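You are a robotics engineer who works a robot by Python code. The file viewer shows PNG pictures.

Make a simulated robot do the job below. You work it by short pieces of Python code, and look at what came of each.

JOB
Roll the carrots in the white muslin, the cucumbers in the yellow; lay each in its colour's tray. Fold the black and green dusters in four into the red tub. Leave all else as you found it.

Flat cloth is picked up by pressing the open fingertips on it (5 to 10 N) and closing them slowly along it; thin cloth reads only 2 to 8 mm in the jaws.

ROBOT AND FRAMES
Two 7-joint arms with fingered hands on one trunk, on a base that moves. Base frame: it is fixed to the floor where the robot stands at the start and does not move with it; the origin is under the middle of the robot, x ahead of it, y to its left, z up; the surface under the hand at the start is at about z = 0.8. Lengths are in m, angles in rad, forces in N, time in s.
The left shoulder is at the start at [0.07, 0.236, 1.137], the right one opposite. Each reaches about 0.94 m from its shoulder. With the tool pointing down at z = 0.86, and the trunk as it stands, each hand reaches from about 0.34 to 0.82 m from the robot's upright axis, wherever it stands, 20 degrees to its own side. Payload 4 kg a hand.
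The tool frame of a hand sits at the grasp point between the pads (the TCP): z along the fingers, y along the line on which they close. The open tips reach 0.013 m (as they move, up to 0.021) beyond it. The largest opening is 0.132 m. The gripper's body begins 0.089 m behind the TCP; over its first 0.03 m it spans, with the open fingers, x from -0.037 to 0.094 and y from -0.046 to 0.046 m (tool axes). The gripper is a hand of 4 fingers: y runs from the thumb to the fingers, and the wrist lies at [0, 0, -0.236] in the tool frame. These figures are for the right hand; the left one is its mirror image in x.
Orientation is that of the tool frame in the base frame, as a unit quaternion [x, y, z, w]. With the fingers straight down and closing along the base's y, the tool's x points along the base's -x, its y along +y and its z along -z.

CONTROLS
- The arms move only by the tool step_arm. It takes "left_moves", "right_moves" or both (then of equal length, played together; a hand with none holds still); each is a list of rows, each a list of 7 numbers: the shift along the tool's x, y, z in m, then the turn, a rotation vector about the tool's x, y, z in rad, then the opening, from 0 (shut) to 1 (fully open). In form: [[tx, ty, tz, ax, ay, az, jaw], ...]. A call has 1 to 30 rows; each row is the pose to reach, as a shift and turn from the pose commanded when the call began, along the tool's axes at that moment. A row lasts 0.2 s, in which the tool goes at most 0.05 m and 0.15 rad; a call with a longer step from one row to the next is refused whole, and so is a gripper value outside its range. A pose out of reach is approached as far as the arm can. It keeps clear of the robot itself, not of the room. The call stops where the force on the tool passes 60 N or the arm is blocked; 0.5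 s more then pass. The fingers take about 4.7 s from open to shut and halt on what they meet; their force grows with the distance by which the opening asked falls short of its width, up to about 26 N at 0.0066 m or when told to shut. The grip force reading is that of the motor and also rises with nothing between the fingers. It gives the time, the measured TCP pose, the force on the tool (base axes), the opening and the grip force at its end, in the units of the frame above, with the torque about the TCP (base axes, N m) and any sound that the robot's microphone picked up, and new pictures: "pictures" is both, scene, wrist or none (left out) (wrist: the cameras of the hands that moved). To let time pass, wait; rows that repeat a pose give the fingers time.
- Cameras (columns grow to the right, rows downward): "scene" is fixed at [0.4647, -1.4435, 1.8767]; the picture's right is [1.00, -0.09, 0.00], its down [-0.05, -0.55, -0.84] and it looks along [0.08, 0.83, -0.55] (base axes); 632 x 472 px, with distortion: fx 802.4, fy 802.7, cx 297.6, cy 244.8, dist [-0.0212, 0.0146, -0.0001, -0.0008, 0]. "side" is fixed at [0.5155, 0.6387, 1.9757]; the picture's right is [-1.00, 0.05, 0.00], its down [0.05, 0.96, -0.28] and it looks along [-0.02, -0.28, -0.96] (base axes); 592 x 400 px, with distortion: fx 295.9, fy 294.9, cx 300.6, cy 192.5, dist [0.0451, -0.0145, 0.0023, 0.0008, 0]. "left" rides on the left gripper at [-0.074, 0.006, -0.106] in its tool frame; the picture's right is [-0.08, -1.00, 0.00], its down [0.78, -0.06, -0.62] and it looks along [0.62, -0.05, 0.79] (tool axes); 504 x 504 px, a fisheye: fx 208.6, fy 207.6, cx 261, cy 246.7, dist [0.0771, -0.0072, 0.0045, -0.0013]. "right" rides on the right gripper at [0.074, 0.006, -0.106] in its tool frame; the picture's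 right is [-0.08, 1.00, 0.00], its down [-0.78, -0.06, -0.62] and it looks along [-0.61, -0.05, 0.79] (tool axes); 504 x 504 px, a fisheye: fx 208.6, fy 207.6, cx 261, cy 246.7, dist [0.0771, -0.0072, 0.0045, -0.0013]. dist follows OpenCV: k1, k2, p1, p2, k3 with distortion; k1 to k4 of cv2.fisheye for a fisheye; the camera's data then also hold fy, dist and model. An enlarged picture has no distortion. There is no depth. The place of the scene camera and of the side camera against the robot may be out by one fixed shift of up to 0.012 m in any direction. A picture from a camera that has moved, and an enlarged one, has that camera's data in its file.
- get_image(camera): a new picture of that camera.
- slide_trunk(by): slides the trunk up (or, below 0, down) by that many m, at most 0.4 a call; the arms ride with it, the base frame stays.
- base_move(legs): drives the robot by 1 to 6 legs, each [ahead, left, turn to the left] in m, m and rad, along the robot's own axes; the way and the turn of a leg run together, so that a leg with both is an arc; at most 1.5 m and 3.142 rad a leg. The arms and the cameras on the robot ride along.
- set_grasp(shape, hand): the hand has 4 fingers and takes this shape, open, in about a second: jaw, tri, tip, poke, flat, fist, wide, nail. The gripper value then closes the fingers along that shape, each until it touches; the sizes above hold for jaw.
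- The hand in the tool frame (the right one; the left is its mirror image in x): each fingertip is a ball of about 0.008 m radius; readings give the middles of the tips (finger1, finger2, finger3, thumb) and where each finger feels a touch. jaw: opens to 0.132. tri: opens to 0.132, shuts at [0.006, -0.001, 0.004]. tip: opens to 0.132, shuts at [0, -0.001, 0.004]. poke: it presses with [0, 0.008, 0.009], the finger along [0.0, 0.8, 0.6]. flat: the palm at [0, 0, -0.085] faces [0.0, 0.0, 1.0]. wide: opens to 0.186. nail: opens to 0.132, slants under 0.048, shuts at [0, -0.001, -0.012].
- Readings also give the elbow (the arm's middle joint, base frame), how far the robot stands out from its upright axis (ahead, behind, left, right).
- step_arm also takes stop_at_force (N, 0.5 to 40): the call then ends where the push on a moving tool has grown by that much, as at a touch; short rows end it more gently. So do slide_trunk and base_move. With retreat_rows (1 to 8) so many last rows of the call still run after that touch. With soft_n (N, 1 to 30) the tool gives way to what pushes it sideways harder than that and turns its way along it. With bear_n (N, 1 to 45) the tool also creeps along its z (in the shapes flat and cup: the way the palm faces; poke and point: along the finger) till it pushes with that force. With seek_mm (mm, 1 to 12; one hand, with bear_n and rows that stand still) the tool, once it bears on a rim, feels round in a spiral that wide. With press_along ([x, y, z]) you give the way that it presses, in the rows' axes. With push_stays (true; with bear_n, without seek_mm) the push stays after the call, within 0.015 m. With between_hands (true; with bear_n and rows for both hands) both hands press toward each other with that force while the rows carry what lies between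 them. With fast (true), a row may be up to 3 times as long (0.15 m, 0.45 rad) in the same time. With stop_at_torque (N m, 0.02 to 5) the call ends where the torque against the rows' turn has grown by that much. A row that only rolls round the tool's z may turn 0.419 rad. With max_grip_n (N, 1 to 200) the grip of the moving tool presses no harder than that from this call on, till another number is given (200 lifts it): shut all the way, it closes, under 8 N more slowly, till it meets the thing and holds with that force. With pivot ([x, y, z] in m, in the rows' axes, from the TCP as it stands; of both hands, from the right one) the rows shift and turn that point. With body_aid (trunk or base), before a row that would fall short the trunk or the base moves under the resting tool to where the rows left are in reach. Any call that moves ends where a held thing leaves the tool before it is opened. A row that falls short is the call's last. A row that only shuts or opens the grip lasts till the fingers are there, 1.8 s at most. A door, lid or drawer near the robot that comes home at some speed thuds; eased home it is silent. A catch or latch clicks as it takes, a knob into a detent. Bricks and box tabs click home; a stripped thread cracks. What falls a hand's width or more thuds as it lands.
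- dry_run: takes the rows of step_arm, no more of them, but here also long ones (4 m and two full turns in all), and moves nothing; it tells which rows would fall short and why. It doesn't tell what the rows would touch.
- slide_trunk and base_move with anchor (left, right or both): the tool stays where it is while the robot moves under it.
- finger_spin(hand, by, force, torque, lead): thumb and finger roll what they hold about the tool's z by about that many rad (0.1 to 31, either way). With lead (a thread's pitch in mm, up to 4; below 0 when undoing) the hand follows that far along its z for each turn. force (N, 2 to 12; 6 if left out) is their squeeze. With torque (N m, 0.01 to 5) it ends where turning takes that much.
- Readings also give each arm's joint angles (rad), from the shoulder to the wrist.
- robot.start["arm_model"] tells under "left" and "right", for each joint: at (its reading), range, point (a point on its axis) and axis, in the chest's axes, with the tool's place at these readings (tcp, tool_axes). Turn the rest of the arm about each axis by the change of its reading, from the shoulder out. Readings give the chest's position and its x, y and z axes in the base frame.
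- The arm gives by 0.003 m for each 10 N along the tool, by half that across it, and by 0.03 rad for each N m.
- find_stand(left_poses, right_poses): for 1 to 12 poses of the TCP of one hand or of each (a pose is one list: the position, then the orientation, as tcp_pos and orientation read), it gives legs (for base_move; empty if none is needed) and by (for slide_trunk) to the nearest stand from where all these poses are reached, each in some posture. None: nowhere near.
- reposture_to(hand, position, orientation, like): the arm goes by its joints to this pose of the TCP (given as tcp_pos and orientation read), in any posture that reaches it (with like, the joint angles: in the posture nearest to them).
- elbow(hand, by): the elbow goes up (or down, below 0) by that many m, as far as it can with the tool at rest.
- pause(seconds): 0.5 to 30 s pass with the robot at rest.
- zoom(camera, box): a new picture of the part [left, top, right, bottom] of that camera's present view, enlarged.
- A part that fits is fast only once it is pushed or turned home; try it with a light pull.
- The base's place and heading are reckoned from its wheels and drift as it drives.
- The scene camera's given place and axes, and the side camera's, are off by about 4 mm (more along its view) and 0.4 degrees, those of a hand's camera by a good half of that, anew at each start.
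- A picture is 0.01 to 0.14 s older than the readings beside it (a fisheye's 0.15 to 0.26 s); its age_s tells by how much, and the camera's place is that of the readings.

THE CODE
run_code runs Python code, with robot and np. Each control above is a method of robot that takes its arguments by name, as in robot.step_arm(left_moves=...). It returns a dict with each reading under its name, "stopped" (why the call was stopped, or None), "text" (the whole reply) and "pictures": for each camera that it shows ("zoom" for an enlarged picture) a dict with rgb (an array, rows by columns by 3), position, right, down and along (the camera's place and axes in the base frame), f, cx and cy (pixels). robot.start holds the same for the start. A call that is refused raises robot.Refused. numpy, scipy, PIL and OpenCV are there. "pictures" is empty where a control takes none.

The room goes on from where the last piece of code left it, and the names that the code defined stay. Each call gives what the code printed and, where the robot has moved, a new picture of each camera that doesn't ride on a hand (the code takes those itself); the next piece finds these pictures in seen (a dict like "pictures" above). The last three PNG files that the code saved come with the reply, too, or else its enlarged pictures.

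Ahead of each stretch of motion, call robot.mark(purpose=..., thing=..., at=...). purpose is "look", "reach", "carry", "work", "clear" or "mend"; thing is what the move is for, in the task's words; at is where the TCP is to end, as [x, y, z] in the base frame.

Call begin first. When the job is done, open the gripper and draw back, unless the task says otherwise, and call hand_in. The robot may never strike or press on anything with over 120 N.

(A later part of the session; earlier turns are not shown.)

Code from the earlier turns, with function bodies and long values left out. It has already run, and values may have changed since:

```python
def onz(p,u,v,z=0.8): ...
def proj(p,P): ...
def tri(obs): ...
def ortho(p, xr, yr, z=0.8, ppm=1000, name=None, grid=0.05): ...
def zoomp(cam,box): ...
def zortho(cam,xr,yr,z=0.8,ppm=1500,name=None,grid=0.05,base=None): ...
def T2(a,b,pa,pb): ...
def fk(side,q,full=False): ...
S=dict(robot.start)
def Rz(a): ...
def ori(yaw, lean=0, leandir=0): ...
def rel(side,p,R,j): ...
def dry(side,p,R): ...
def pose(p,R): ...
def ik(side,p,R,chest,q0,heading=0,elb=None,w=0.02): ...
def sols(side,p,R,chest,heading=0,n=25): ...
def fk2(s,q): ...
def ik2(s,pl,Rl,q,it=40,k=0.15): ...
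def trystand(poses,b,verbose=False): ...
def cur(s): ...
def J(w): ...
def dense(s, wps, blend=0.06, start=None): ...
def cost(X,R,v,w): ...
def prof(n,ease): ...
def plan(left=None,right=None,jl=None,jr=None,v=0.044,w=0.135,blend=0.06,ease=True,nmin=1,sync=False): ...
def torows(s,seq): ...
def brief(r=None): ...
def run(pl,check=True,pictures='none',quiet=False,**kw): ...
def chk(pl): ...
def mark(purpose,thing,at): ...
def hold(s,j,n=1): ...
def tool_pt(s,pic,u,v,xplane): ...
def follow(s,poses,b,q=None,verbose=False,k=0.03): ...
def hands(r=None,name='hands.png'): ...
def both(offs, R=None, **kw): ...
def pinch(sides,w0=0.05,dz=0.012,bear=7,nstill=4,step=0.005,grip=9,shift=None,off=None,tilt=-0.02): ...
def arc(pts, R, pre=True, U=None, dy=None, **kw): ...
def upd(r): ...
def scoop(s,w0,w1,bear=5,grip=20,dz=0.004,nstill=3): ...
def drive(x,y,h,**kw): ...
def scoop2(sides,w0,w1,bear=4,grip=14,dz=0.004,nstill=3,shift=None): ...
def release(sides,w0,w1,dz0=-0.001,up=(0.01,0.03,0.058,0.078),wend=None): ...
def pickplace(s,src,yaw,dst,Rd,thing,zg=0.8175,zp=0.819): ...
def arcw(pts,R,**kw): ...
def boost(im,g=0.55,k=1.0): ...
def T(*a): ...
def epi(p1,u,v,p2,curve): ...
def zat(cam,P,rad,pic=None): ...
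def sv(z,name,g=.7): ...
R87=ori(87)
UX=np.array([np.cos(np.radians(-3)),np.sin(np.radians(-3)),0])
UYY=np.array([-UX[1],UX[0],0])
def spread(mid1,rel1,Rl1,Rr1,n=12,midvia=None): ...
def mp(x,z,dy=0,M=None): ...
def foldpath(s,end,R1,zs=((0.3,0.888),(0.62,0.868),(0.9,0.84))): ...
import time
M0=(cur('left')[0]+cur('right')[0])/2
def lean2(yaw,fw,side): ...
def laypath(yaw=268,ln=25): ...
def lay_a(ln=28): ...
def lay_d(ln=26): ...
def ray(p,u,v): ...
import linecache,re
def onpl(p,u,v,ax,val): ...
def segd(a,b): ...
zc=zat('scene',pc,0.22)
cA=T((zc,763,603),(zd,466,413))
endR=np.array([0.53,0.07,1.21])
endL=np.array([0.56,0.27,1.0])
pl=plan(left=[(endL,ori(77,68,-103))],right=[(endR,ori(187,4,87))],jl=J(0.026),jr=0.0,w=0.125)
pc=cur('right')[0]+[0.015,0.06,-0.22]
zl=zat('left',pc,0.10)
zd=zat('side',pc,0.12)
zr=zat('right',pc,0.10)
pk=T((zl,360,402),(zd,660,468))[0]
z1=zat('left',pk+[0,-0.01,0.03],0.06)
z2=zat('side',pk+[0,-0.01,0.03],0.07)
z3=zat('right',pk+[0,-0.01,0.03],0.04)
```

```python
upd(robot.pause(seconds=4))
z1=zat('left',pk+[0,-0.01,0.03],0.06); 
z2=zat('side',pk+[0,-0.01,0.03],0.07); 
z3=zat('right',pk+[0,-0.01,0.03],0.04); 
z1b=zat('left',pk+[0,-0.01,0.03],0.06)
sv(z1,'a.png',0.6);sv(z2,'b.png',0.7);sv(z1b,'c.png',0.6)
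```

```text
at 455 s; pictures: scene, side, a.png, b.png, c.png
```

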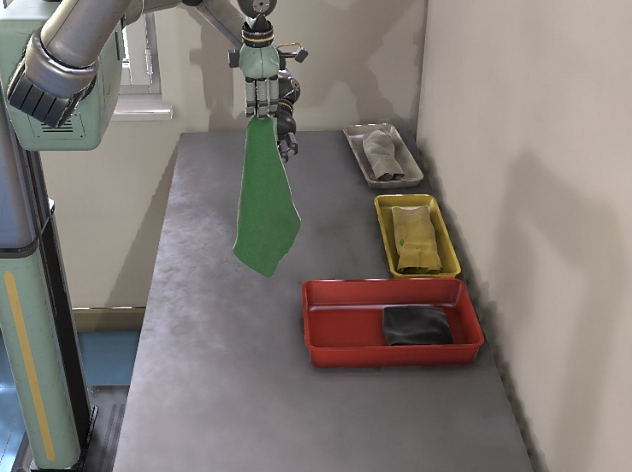

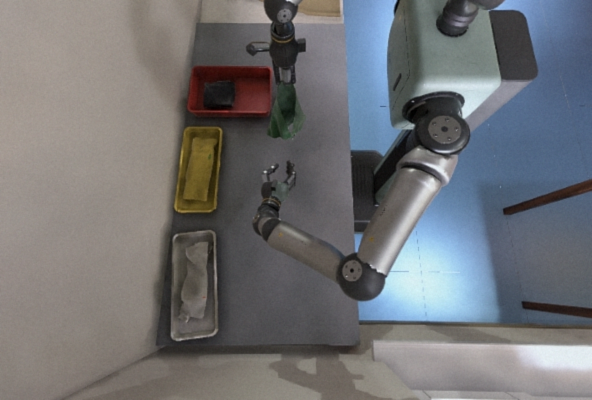

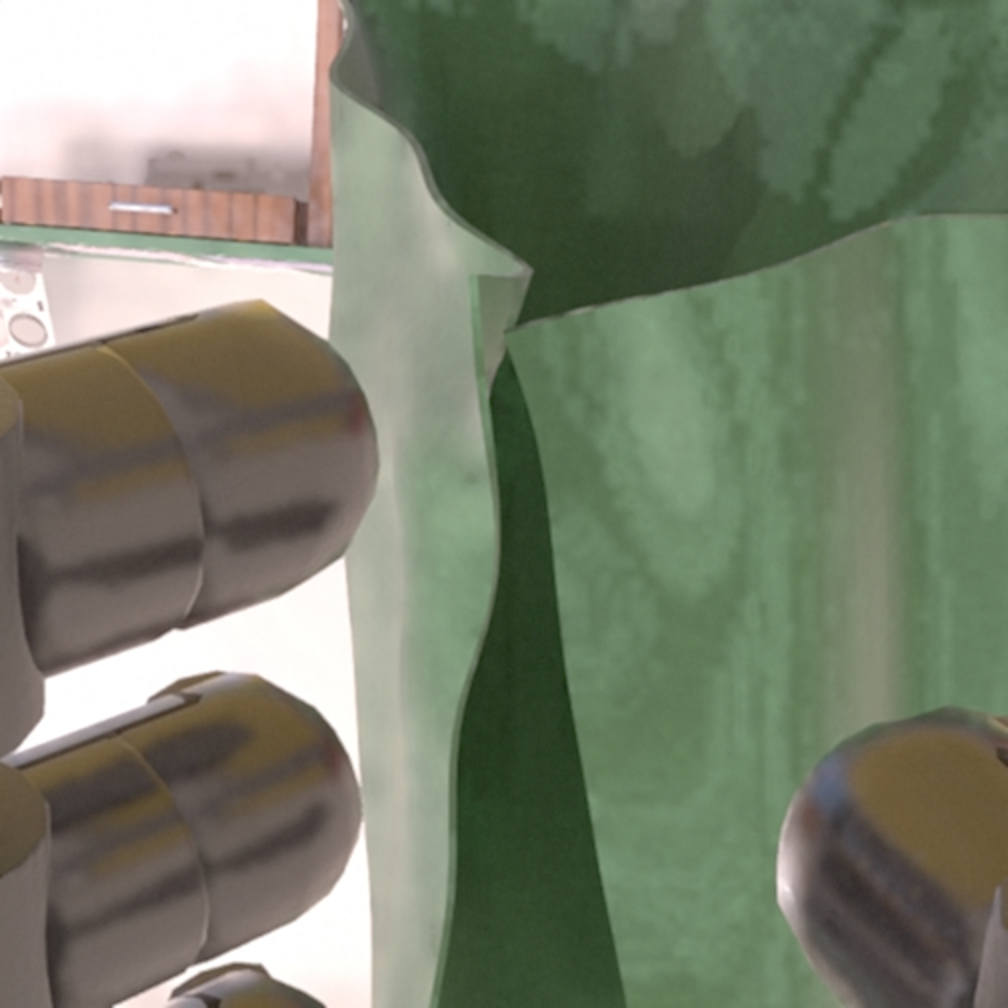

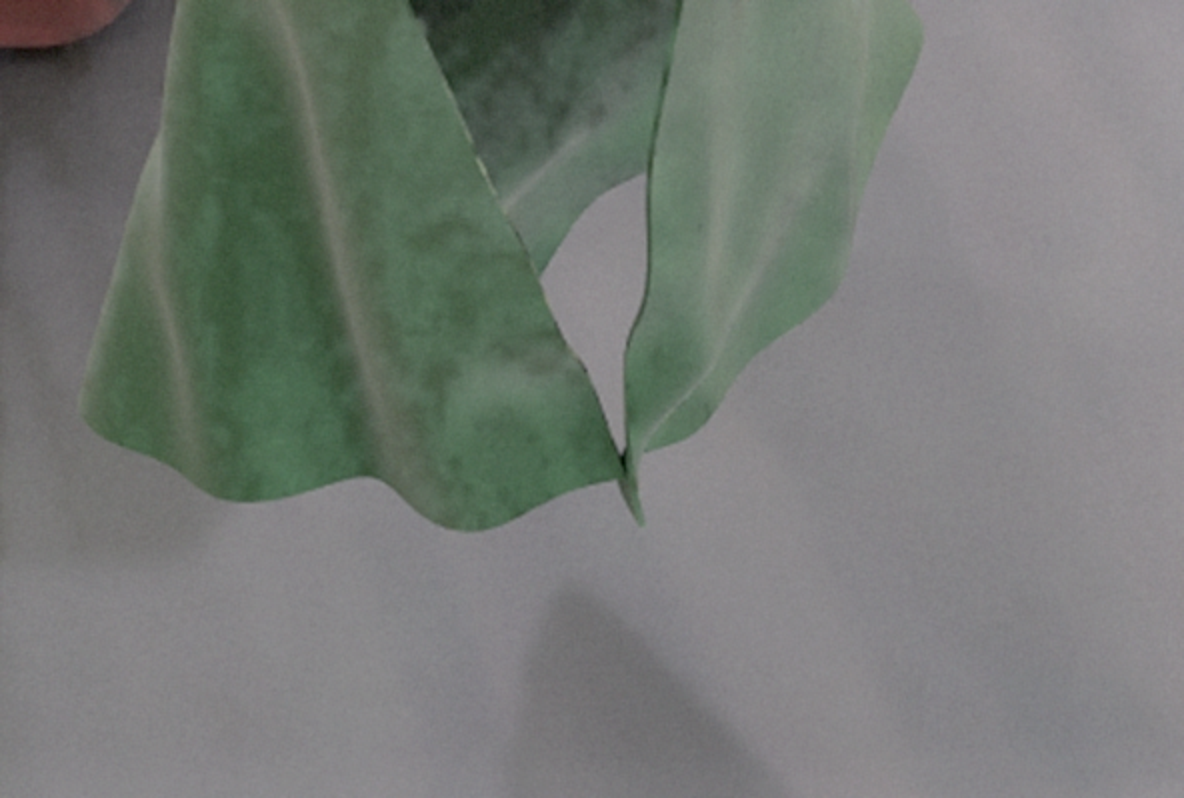

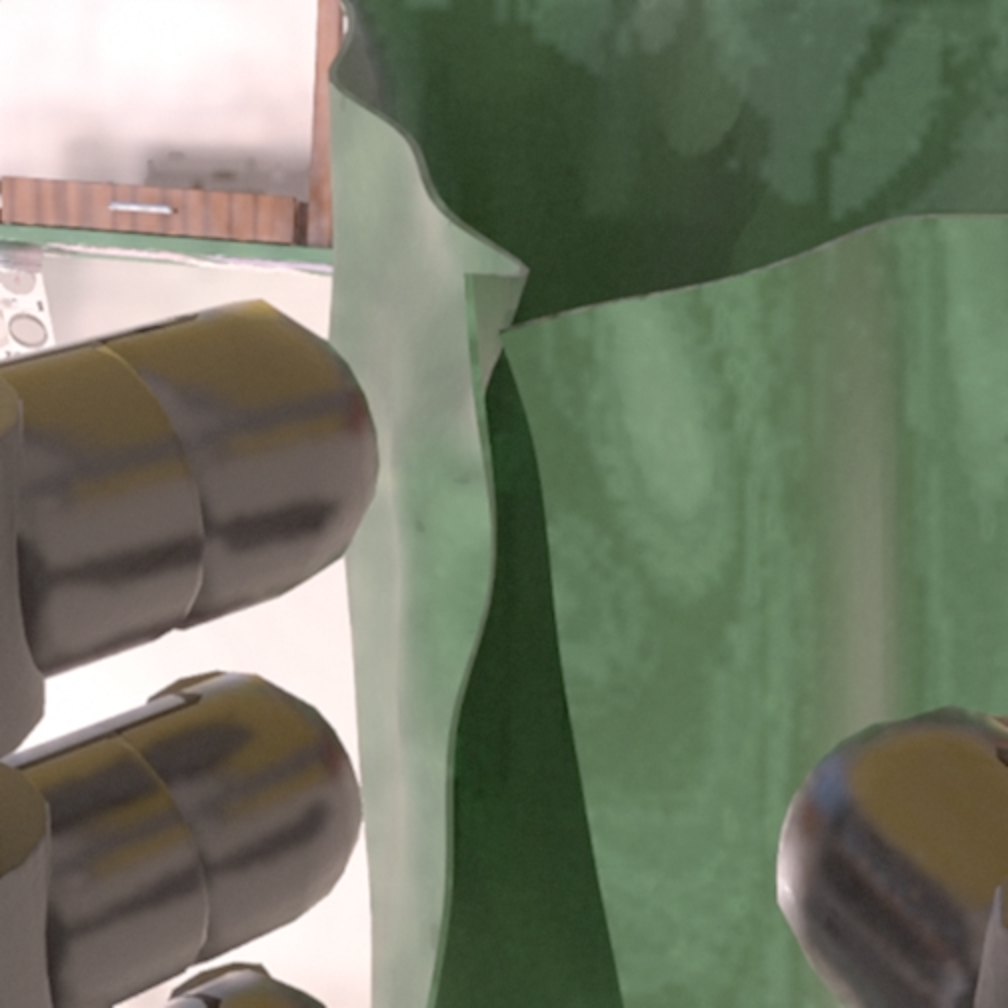

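```python
print('A',T((z1,475,277),(z2,643,524)),'B',T((z1,508,332),(z2,622,478)),'kink',T((z1,532,270),(z2,622,470)))
cAe=[(643,524),(630,480),(627,420),(628,345),(648,280),(652,150),(680,0)]
# pair by height: intersect left ray with the side camera's edge sheet
for u,v in[(485,400),(498,530),(490,620),(458,720),(452,880),(435,1005)]: print('Ae',(u,v),epi(z1,u,v,z2,cAe))
cBe=[(622,478),(600,400),(560,335),(510,220),(410,0)]
for u,v in[(540,460),(560,640),(590,810),(625,1005)]: print('Be',(u,v),epi(z1,u,v,z2,cBe))
for u,v in[(450,210),(410,130),(335,75)]: print('Ab',(u,v),epi(z1,u,v,z2,[(645,450),(700,425),(760,350),(835,295),(860,200)]))
for u,v in[(700,285),(900,215)]: print('Bb',(u,v),epi(z1,u,v,z2,[(622,478),(560,495),(470,532),(375,478),(250,500)]))
sv(z3,'a.png',0.6)
```

```text
A (array([0.517, 0.135, 0.961]), [5.0795619793506696e-05, 5.079561979356601e-05]) B (array([0.52 , 0.129, 0.967]), [0.00015039604123679286, 0.00015039604123694007]) kink (array([0.521, 0.124, 0.959]), [0.0004930250893603531, 0.0004930250893603282])
Ae (485, 400) (array([0.519, 0.134, 0.975]), 0.0, array([630.889, 483.008]))
Ae (498, 530) (array([0.518, 0.12 , 0.991]), 0.0, array([627.76 , 363.001]))
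Ae (490, 620) (array([0.513, 0.098, 1.005]), 0.0, array([650.202, 208.427]))
Ae (458, 720) (array([0.519, 0.137, 1.013]), 0.0, array([627.404, 389.713]))
Ae (452, 880) (array([0.513, 0.11 , 1.04 ]), 0.0, array([651.599, 163.034]))
Ae (435, 1005) (array([0.513, 0.117, 1.057]), 0.0002, array([652.058, 149.688]))
Be (540, 460) (array([0.524, 0.122, 0.982]), 0.0, array([599.659, 399.445]))
Be (560, 640) (array([0.528, 0.123, 1.004]), 0.0, array([567.892, 347.825]))
Be (590, 810) (array([0.533, 0.12 , 1.026]), 0.0, array([531.329, 269.057]))
Be (625, 1005) (array([0.54 , 0.116, 1.053]), 0.0, array([485.244, 165.537]))
Ab (450, 210) (array([0.508, 0.113, 0.952]), 0.0, array([691.128, 429.033]))
Ab (410, 130) (array([0.497, 0.095, 0.941]), 0.0, array([747.396, 365.756]))
Ab (335, 75) (array([0.478, 0.071, 0.932]), 0.0, array([842.658, 265.899]))
Bb (700, 285) (array([0.544, 0.133, 0.96 ]), 0.0001, array([491.891, 523.   ]))
Bb (900, 215) (array([0.565, 0.118, 0.949]), 0.0, array([370.091, 478.864]))
at 455 s; pictures: a.png
```

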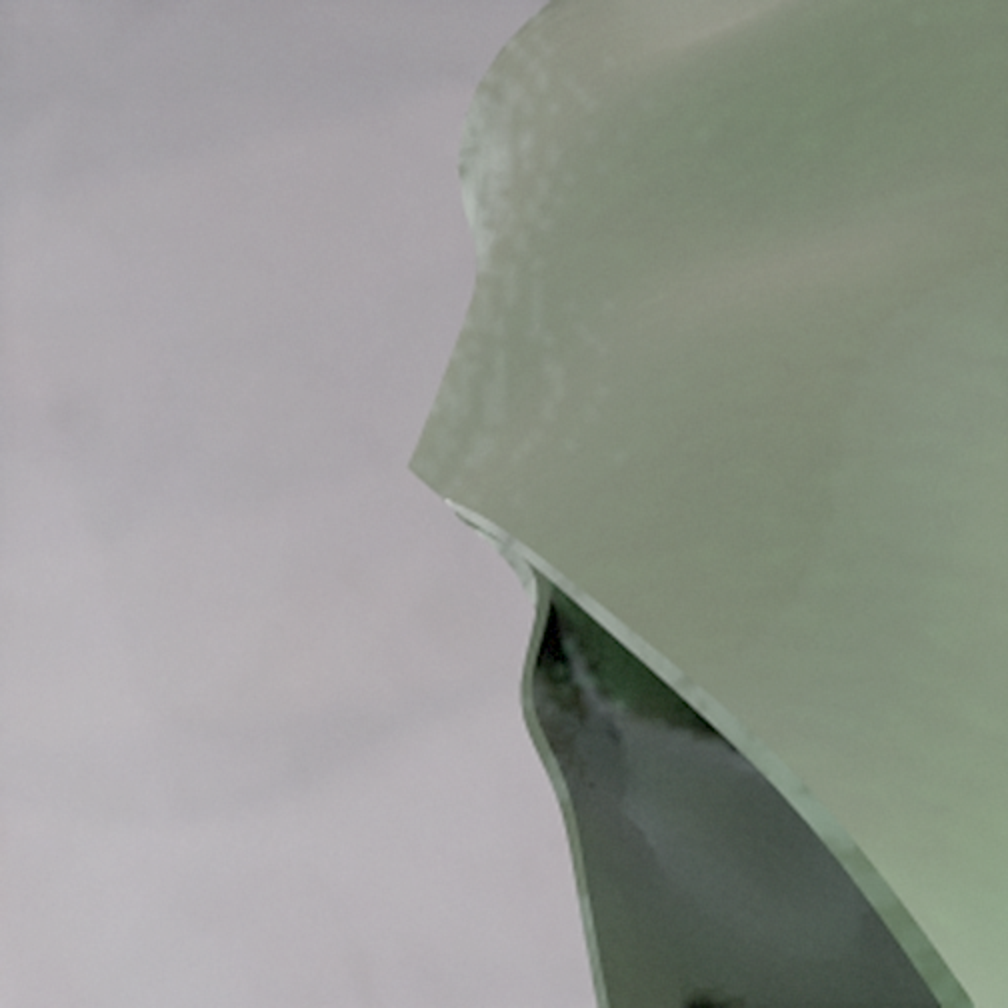

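```python
Rg=ori(65,72,-115); ax=Rg.apply([0,0,1]); ty=Rg.apply([0,1,0]); print(ax,ty)
w1=np.array([0.504,0.101,1.052])-ax*0.0045+ty*0.004
w2=np.array([0.508,0.107,1.01])-ax*0.0045+ty*0.005
w3=np.array([0.514,0.115,0.975])-ax*0.0045+ty*0.006
p1=plan(left=[(w1-ax*0.06,Rg),(w1,Rg)],jl=J(0.022),v=0.03,blend=0.025)
pl={'left':p1['left']+[(w1+(w2-w1)*f,Rg,J(0.022)) for f in(0.25,0.6,1.0)]+[(w2+(w3-w2)*f,Rg,J(0.022)) for f in(0.4,0.75,1.0)]}
print(len(pl['left']))
mark('mend','green duster',w3)
r=run(pl,pictures='none')
time.sleep(1.0)
z1=zat('left',w3,0.05); z2=zat('side',w3,0.07); z3=zat('right',w3,0.05)
sv(z1,'a.png',0.6);sv(z2,'b.png',0.7);sv(z3,'c.png',0.6)
```

```text
[-0.402 -0.862 -0.309] [-0.906  0.423  0.   ]
14
t 458.2 stopped None base [0.1024, 0.1171, -0.05] chest z 1.3466
  left [0.5106, 0.1216, 0.9759] F [0.6, 0.7, 0.3] open 0.0221 grip 0.0 elb [0.451, 0.5649, 1.2711] q [1.335, 0.792, -2.032, 1.709, -0.236, 0.824, -0.822]
  right [0.5301, 0.0697, 1.2097] F [-0.2, 0.2, -0.3] open 0.0 grip 8.9 elb [0.36, -0.1901, 1.6251] q [2.566, 0.246, -2.178, 2.044, -0.759, 0.703, -1.492]
at 460 s; pictures: scene, side, a.png, b.png, c.png
```

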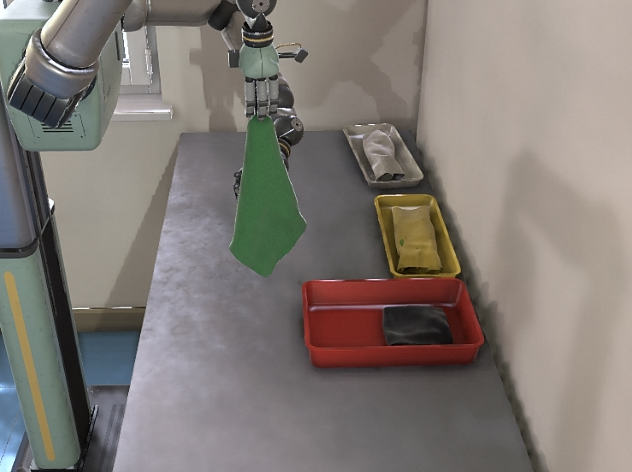

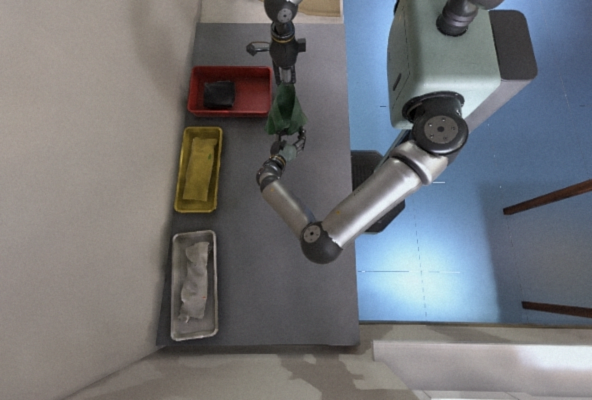

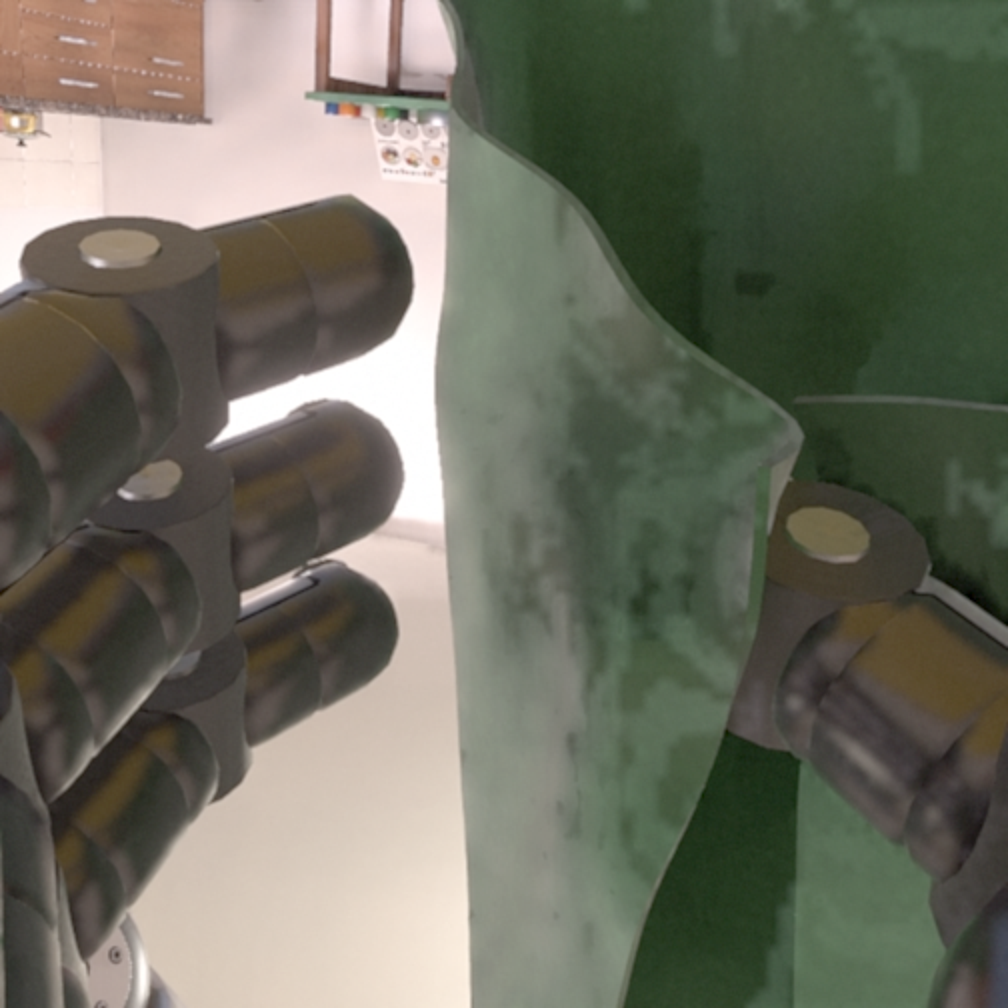

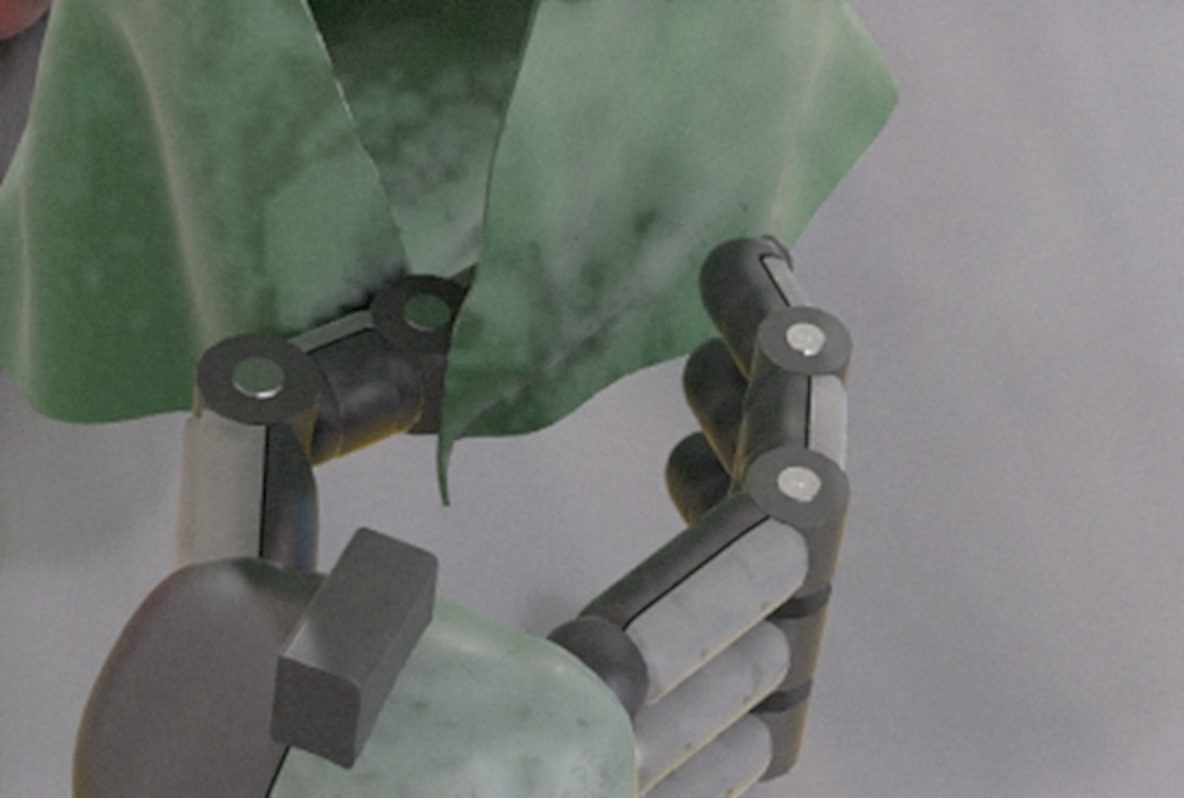

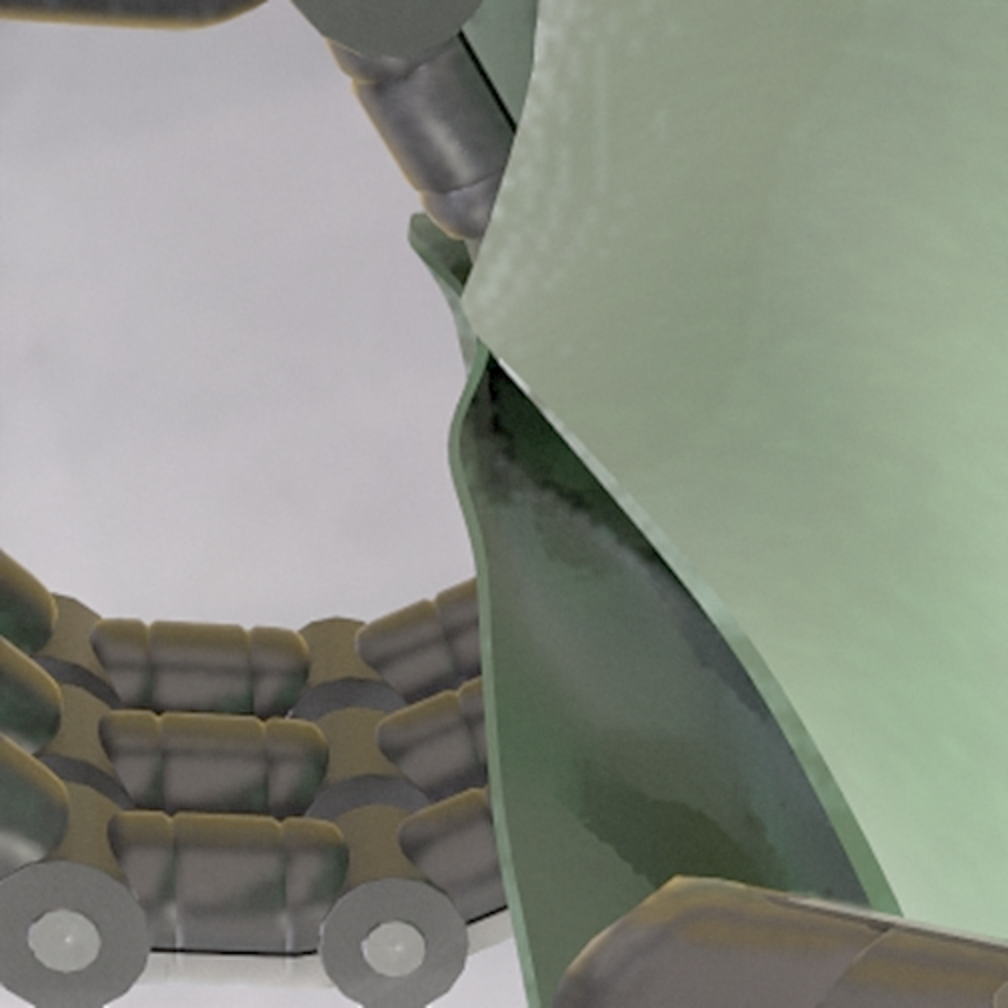

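```python
A=T((z1,772,463),(z2,446,504)); print(A, T((z1,772,463),(z3,418,215)))
pL,RL=cur('left'); tl=lambda p:np.round(RL.inv().apply(p-pL),4)
print('A tool',tl(A[0]))
for u,v in[(803,437),(720,370),(640,300),(575,200)]:
    e=epi(z1,u,v,z2,[(440,470),(450,437),(520,433),(570,412),(620,378),(690,355),(790,240)]); print((u,v),e,tl(e[0]))
for u,v in[(760,600),(728,735),(660,880)]:
    e=epi(z1,u,v,z3,[(412,240),(460,300),(482,350),(452,450),(480,560),(495,760)]); print((u,v),e,tl(e[0]))
print(S['left_fingertips'])
```

```text
(array([0.539, 0.131, 0.963]), [0.0007840725960079227, 0.0007840725960080406]) (array([0.54 , 0.135, 0.963]), [0.0005419042944311792, 0.0005419042944311673])
A tool [-0.018 -0.022 -0.016]
(803, 437) (array([0.54 , 0.124, 0.962]), 0.001, array([440., 470.])) [-0.018 -0.026 -0.01 ]
(720, 370) (array([0.53 , 0.116, 0.958]), 0.0, array([487.075, 434.881])) [-0.018 -0.02   0.002]
(640, 300) (array([0.52 , 0.111, 0.953]), 0.0, array([547.371, 421.504])) [-0.02  -0.013  0.013]
(575, 200) (array([0.507, 0.099, 0.944]), 0.0001, array([616.329, 380.496])) [-0.024 -0.006  0.031]
(760, 600) (array([0.54 , 0.133, 0.976]), 0.0008, array([412., 240.])) [-0.007 -0.022 -0.021]
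(728, 735) (array([0.539, 0.126, 0.993]), 0.0, array([448.253, 285.317])) [ 0.012 -0.024 -0.021]
(660, 880) (array([0.533, 0.121, 1.016]), 0.0, array([464.19 , 409.367])) [ 0.035 -0.02  -0.021]
[[-0.0229, 0.0189, 0.0048], [0.0003, 0.0189, 0.005], [0.0235, 0.0192, 0.005], [-0.0006, -0.0207, 0.0037]]
at 460 s; pictures: none, as the robot has not moved
```

```python
p1=pL+RL.apply([0,-0.003,-0.008]); n=5
seq=[(pL+(p1-pL)*min(1,(k+1)/2),RL,J(0.022*(1-(k+1)/n))) for k in range(n)]+[(p1,RL,0.0)]
r=run({'left':seq},pictures='none',max_grip_n=9)
print(S['left_fingertips'])
z1=zat('left',p1,0.05); z2=zat('side',p1,0.07)
sv(z1,'a.png',0.6);sv(z2,'b.png',0.7)
```

```text
t 465.1 stopped None base [0.1024, 0.1171, -0.05] chest z 1.3465
  left [0.516, 0.127, 0.978] F [0.7, 0.4, -0.2] open 0.0 grip 8.9 elb [0.451, 0.566, 1.274] q [1.344, 0.796, -2.032, 1.696, -0.243, 0.843, -0.824]
  right [0.5301, 0.0697, 1.2097] F [-0.3, 0.2, -0.4] open 0.0 grip 9.4 elb [0.36, -0.1901, 1.6251] q [2.566, 0.246, -2.178, 2.044, -0.759, 0.703, -1.492]
[[-0.0224, 0.0, 0.0029], [0.0005, 0.0098, 0.0075], [0.0232, -0.0015, 0.0036], [0.0, -0.0079, 0.0052]]
at 465 s; pictures: scene, side, a.png, b.png
```

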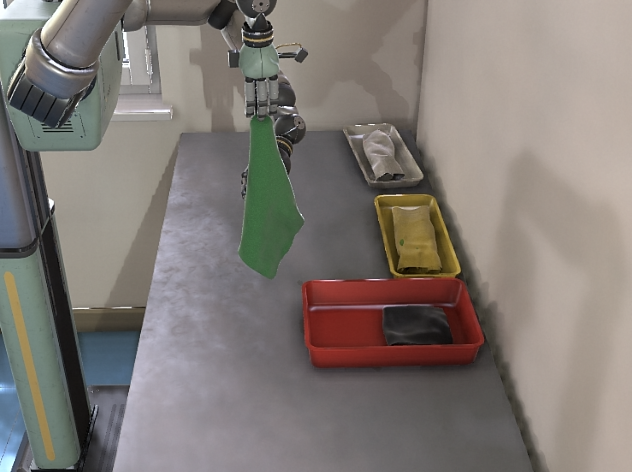

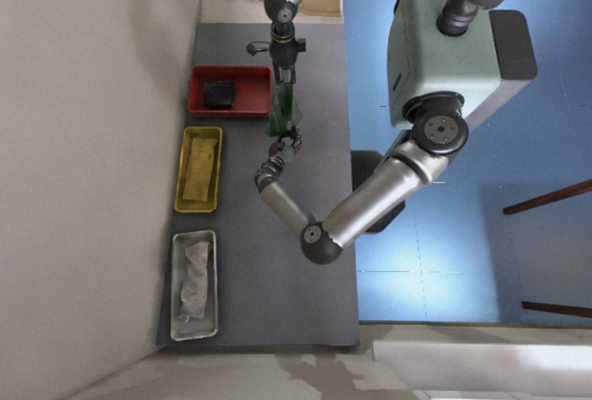

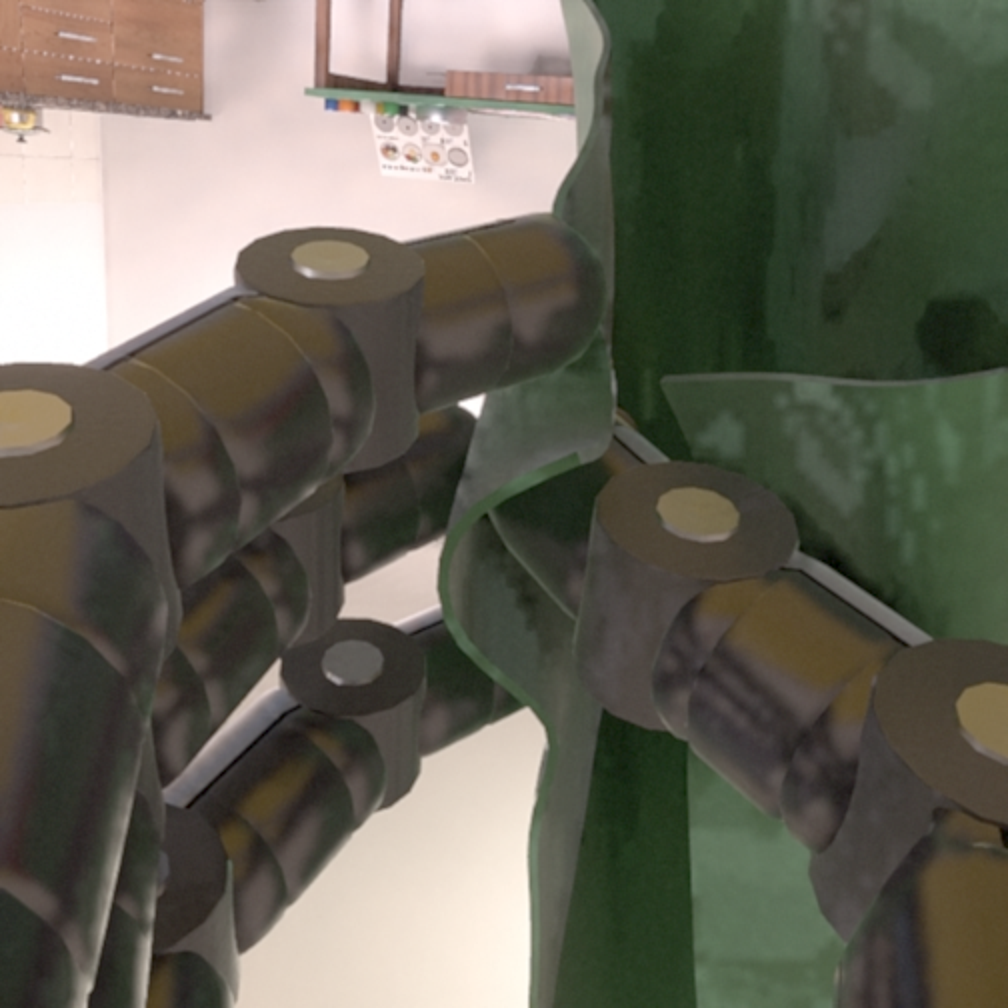

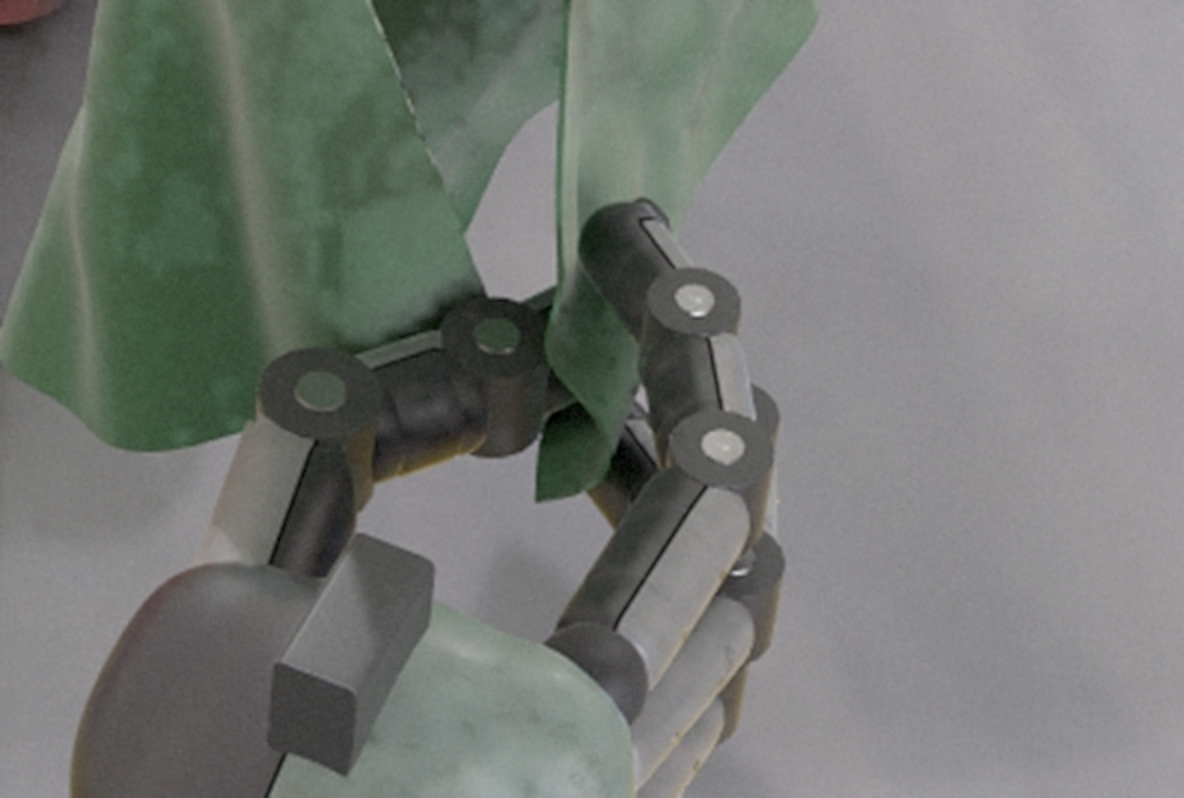

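```python
ks=sorted([k for k in linecache.cache if re.fullmatch(r'code\d+',k)],key=lambda k:int(k[4:]))
idx=[k for k in ks if 'spread(' in ''.join(linecache.cache[k][2]) and int(k[4:])<150]
print(idx,M0,UX,UYY)
k0=int(idx[-1][4:])
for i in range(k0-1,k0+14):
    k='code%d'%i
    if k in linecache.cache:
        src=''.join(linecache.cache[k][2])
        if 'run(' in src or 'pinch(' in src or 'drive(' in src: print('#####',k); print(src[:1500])
```

```text
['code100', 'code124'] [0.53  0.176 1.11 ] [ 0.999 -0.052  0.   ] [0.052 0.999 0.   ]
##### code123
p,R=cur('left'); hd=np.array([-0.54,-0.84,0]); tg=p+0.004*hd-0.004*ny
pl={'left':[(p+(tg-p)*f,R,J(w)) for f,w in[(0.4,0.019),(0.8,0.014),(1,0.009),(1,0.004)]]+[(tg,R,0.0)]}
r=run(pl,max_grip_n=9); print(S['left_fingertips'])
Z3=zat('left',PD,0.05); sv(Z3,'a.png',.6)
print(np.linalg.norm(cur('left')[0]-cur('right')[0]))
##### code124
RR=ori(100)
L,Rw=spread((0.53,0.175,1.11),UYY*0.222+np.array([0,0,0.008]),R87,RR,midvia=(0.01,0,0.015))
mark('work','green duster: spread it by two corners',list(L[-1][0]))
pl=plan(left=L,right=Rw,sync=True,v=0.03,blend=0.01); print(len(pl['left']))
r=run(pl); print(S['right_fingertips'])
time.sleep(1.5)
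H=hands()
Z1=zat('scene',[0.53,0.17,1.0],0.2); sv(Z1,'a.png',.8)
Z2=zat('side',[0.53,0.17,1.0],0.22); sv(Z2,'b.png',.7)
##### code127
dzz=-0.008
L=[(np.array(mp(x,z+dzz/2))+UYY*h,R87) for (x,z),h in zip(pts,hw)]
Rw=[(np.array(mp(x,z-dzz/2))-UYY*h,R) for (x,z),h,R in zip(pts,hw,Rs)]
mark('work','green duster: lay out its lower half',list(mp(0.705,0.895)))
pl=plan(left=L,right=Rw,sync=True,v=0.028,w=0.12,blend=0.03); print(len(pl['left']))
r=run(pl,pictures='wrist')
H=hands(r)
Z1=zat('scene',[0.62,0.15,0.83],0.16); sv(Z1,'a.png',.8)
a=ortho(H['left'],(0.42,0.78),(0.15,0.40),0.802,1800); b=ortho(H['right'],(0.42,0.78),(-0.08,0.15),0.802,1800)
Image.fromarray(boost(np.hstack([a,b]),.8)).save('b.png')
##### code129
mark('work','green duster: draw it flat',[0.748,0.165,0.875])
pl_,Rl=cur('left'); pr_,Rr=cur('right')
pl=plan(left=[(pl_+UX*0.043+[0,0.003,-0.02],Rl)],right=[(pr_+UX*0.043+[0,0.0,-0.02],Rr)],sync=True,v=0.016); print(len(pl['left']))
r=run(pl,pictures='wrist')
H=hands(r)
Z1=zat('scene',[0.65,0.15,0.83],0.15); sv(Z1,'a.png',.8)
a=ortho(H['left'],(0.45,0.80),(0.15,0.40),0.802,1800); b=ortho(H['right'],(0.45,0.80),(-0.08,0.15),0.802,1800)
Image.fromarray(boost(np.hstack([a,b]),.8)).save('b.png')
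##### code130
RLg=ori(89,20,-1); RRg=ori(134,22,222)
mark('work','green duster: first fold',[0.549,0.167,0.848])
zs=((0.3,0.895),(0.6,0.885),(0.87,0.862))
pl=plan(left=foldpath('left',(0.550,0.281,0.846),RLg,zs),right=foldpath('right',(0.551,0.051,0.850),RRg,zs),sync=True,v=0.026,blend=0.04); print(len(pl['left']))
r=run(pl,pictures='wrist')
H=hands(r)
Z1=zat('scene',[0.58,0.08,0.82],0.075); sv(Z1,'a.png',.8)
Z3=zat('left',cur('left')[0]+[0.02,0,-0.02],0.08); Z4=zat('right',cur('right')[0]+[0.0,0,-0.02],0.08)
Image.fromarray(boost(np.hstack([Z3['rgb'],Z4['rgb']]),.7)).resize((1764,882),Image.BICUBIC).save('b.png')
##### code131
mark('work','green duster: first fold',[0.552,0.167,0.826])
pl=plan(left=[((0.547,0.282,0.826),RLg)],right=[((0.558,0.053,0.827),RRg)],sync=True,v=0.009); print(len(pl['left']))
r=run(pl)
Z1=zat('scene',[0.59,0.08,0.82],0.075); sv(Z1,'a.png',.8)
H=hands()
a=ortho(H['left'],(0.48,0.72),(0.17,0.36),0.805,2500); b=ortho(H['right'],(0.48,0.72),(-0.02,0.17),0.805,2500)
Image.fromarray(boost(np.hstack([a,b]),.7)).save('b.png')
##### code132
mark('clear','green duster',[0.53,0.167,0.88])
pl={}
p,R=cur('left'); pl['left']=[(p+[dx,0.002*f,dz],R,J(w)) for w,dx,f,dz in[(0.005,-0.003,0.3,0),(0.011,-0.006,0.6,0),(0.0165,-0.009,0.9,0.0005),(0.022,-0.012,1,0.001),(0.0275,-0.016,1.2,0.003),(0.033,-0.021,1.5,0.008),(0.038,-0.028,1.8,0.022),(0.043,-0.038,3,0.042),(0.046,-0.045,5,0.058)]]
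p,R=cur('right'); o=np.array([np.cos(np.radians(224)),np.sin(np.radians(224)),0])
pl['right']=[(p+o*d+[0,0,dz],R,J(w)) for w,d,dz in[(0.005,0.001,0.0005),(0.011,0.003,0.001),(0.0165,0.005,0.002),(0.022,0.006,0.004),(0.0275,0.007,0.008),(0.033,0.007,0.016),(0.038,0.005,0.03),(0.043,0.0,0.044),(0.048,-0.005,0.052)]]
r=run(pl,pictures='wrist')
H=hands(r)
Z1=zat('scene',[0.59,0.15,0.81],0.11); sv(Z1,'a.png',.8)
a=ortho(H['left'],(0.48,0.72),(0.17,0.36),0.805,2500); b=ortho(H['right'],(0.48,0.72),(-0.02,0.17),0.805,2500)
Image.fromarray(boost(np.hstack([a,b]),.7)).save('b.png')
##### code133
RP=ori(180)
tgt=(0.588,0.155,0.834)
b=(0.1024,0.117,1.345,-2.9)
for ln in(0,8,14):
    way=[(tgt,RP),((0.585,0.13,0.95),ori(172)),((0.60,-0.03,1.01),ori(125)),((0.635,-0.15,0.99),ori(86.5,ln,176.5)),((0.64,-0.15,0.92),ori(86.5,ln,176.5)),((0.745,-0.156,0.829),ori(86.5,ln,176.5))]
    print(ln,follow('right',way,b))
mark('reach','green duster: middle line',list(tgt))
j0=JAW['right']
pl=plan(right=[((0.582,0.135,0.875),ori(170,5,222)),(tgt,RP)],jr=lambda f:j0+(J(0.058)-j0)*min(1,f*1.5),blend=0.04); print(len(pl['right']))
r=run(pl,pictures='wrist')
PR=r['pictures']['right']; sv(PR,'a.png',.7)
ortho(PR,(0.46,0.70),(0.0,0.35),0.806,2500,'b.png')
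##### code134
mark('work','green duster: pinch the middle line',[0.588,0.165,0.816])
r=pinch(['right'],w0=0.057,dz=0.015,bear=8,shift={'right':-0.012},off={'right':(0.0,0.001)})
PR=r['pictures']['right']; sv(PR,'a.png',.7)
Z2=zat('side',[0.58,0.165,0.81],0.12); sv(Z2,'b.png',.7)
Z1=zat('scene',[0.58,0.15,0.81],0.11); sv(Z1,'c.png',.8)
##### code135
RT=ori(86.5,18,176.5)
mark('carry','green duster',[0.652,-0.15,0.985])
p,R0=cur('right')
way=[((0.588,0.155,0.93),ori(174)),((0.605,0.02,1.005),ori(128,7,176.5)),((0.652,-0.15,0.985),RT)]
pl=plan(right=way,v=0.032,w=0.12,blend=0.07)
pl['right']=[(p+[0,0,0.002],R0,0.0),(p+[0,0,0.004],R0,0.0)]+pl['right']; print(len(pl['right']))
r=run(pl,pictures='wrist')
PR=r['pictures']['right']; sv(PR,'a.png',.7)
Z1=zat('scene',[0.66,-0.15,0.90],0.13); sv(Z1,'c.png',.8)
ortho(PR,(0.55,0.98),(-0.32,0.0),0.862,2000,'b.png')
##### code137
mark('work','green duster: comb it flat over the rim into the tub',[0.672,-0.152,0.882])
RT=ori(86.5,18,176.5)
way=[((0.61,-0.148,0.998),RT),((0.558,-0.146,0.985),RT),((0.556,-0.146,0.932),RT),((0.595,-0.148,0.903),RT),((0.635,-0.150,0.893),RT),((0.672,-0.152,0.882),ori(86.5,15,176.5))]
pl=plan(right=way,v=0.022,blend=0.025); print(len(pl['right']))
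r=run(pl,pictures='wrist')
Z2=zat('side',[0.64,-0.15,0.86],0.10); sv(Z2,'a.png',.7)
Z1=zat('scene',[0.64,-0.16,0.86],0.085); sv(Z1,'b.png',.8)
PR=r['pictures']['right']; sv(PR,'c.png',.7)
at 465 s; pictures: none, as the robot has not moved
```

```python
RR=ori(92,18,87)
L,Rw=spread((0.53,0.175,1.11),UYY*0.232,R87,RR,midvia=(0.015,0,0.015))
mark('mend','green duster: spread it by two corners',list(L[-1][0]))
pl=plan(left=L,right=Rw,sync=True,v=0.03,blend=0.01); print(len(pl['left']))
print([round(segd(a,b),3) for a,b in zip(pl['left'],pl['right'])])
r=run(pl); print(S['right_fingertips'],S['left_fingertips'])
time.sleep(1.5)
H=hands(name='c.png')
Z1=zat('scene',[0.53,0.17,1.0],0.2); sv(Z1,'a.png',.8)
Z2=zat('side',[0.53,0.17,1.0],0.22); sv(Z2,'b.png',.7)
```

```text
14
[np.float64(0.234), np.float64(0.229), np.float64(0.225), np.float64(0.221), np.float64(0.218), np.float64(0.216), np.float64(0.215), np.float64(0.216), np.float64(0.217), np.float64(0.219), np.float64(0.223), np.float64(0.227), np.float64(0.23), np.float64(0.232)]
t 468.9 stopped None base [0.1024, 0.1171, -0.05] chest z 1.3464
  left [0.5373, 0.2912, 1.1103] F [0.1, 0.3, 0.5] open 0.0 grip 9.0 elb [0.429, 0.55, 1.4981] q [2.204, 0.731, -2.072, 2.238, -1.239, 0.321, -0.133]
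  right [0.5243, 0.0585, 1.11] F [-0.2, -0.2, -0.2] open 0.0 grip 8.8 elb [0.4141, -0.287, 1.5199] q [2.21, 0.532, -2.126, 2.208, -0.761, 0.284, 0.038]
[[0.0232, -0.0018, 0.0028], [0.0004, 0.0099, 0.0076], [-0.0226, -0.0036, 0.0026], [-0.0001, -0.0042, 0.004]] [[-0.023, -0.0016, 0.0027], [-0.0004, 0.0095, 0.0083], [0.0229, -0.0033, 0.0028], [-0.0003, -0.0071, 0.0033]]
at 471 s; pictures: scene, side, c.png, a.png, b.png
```

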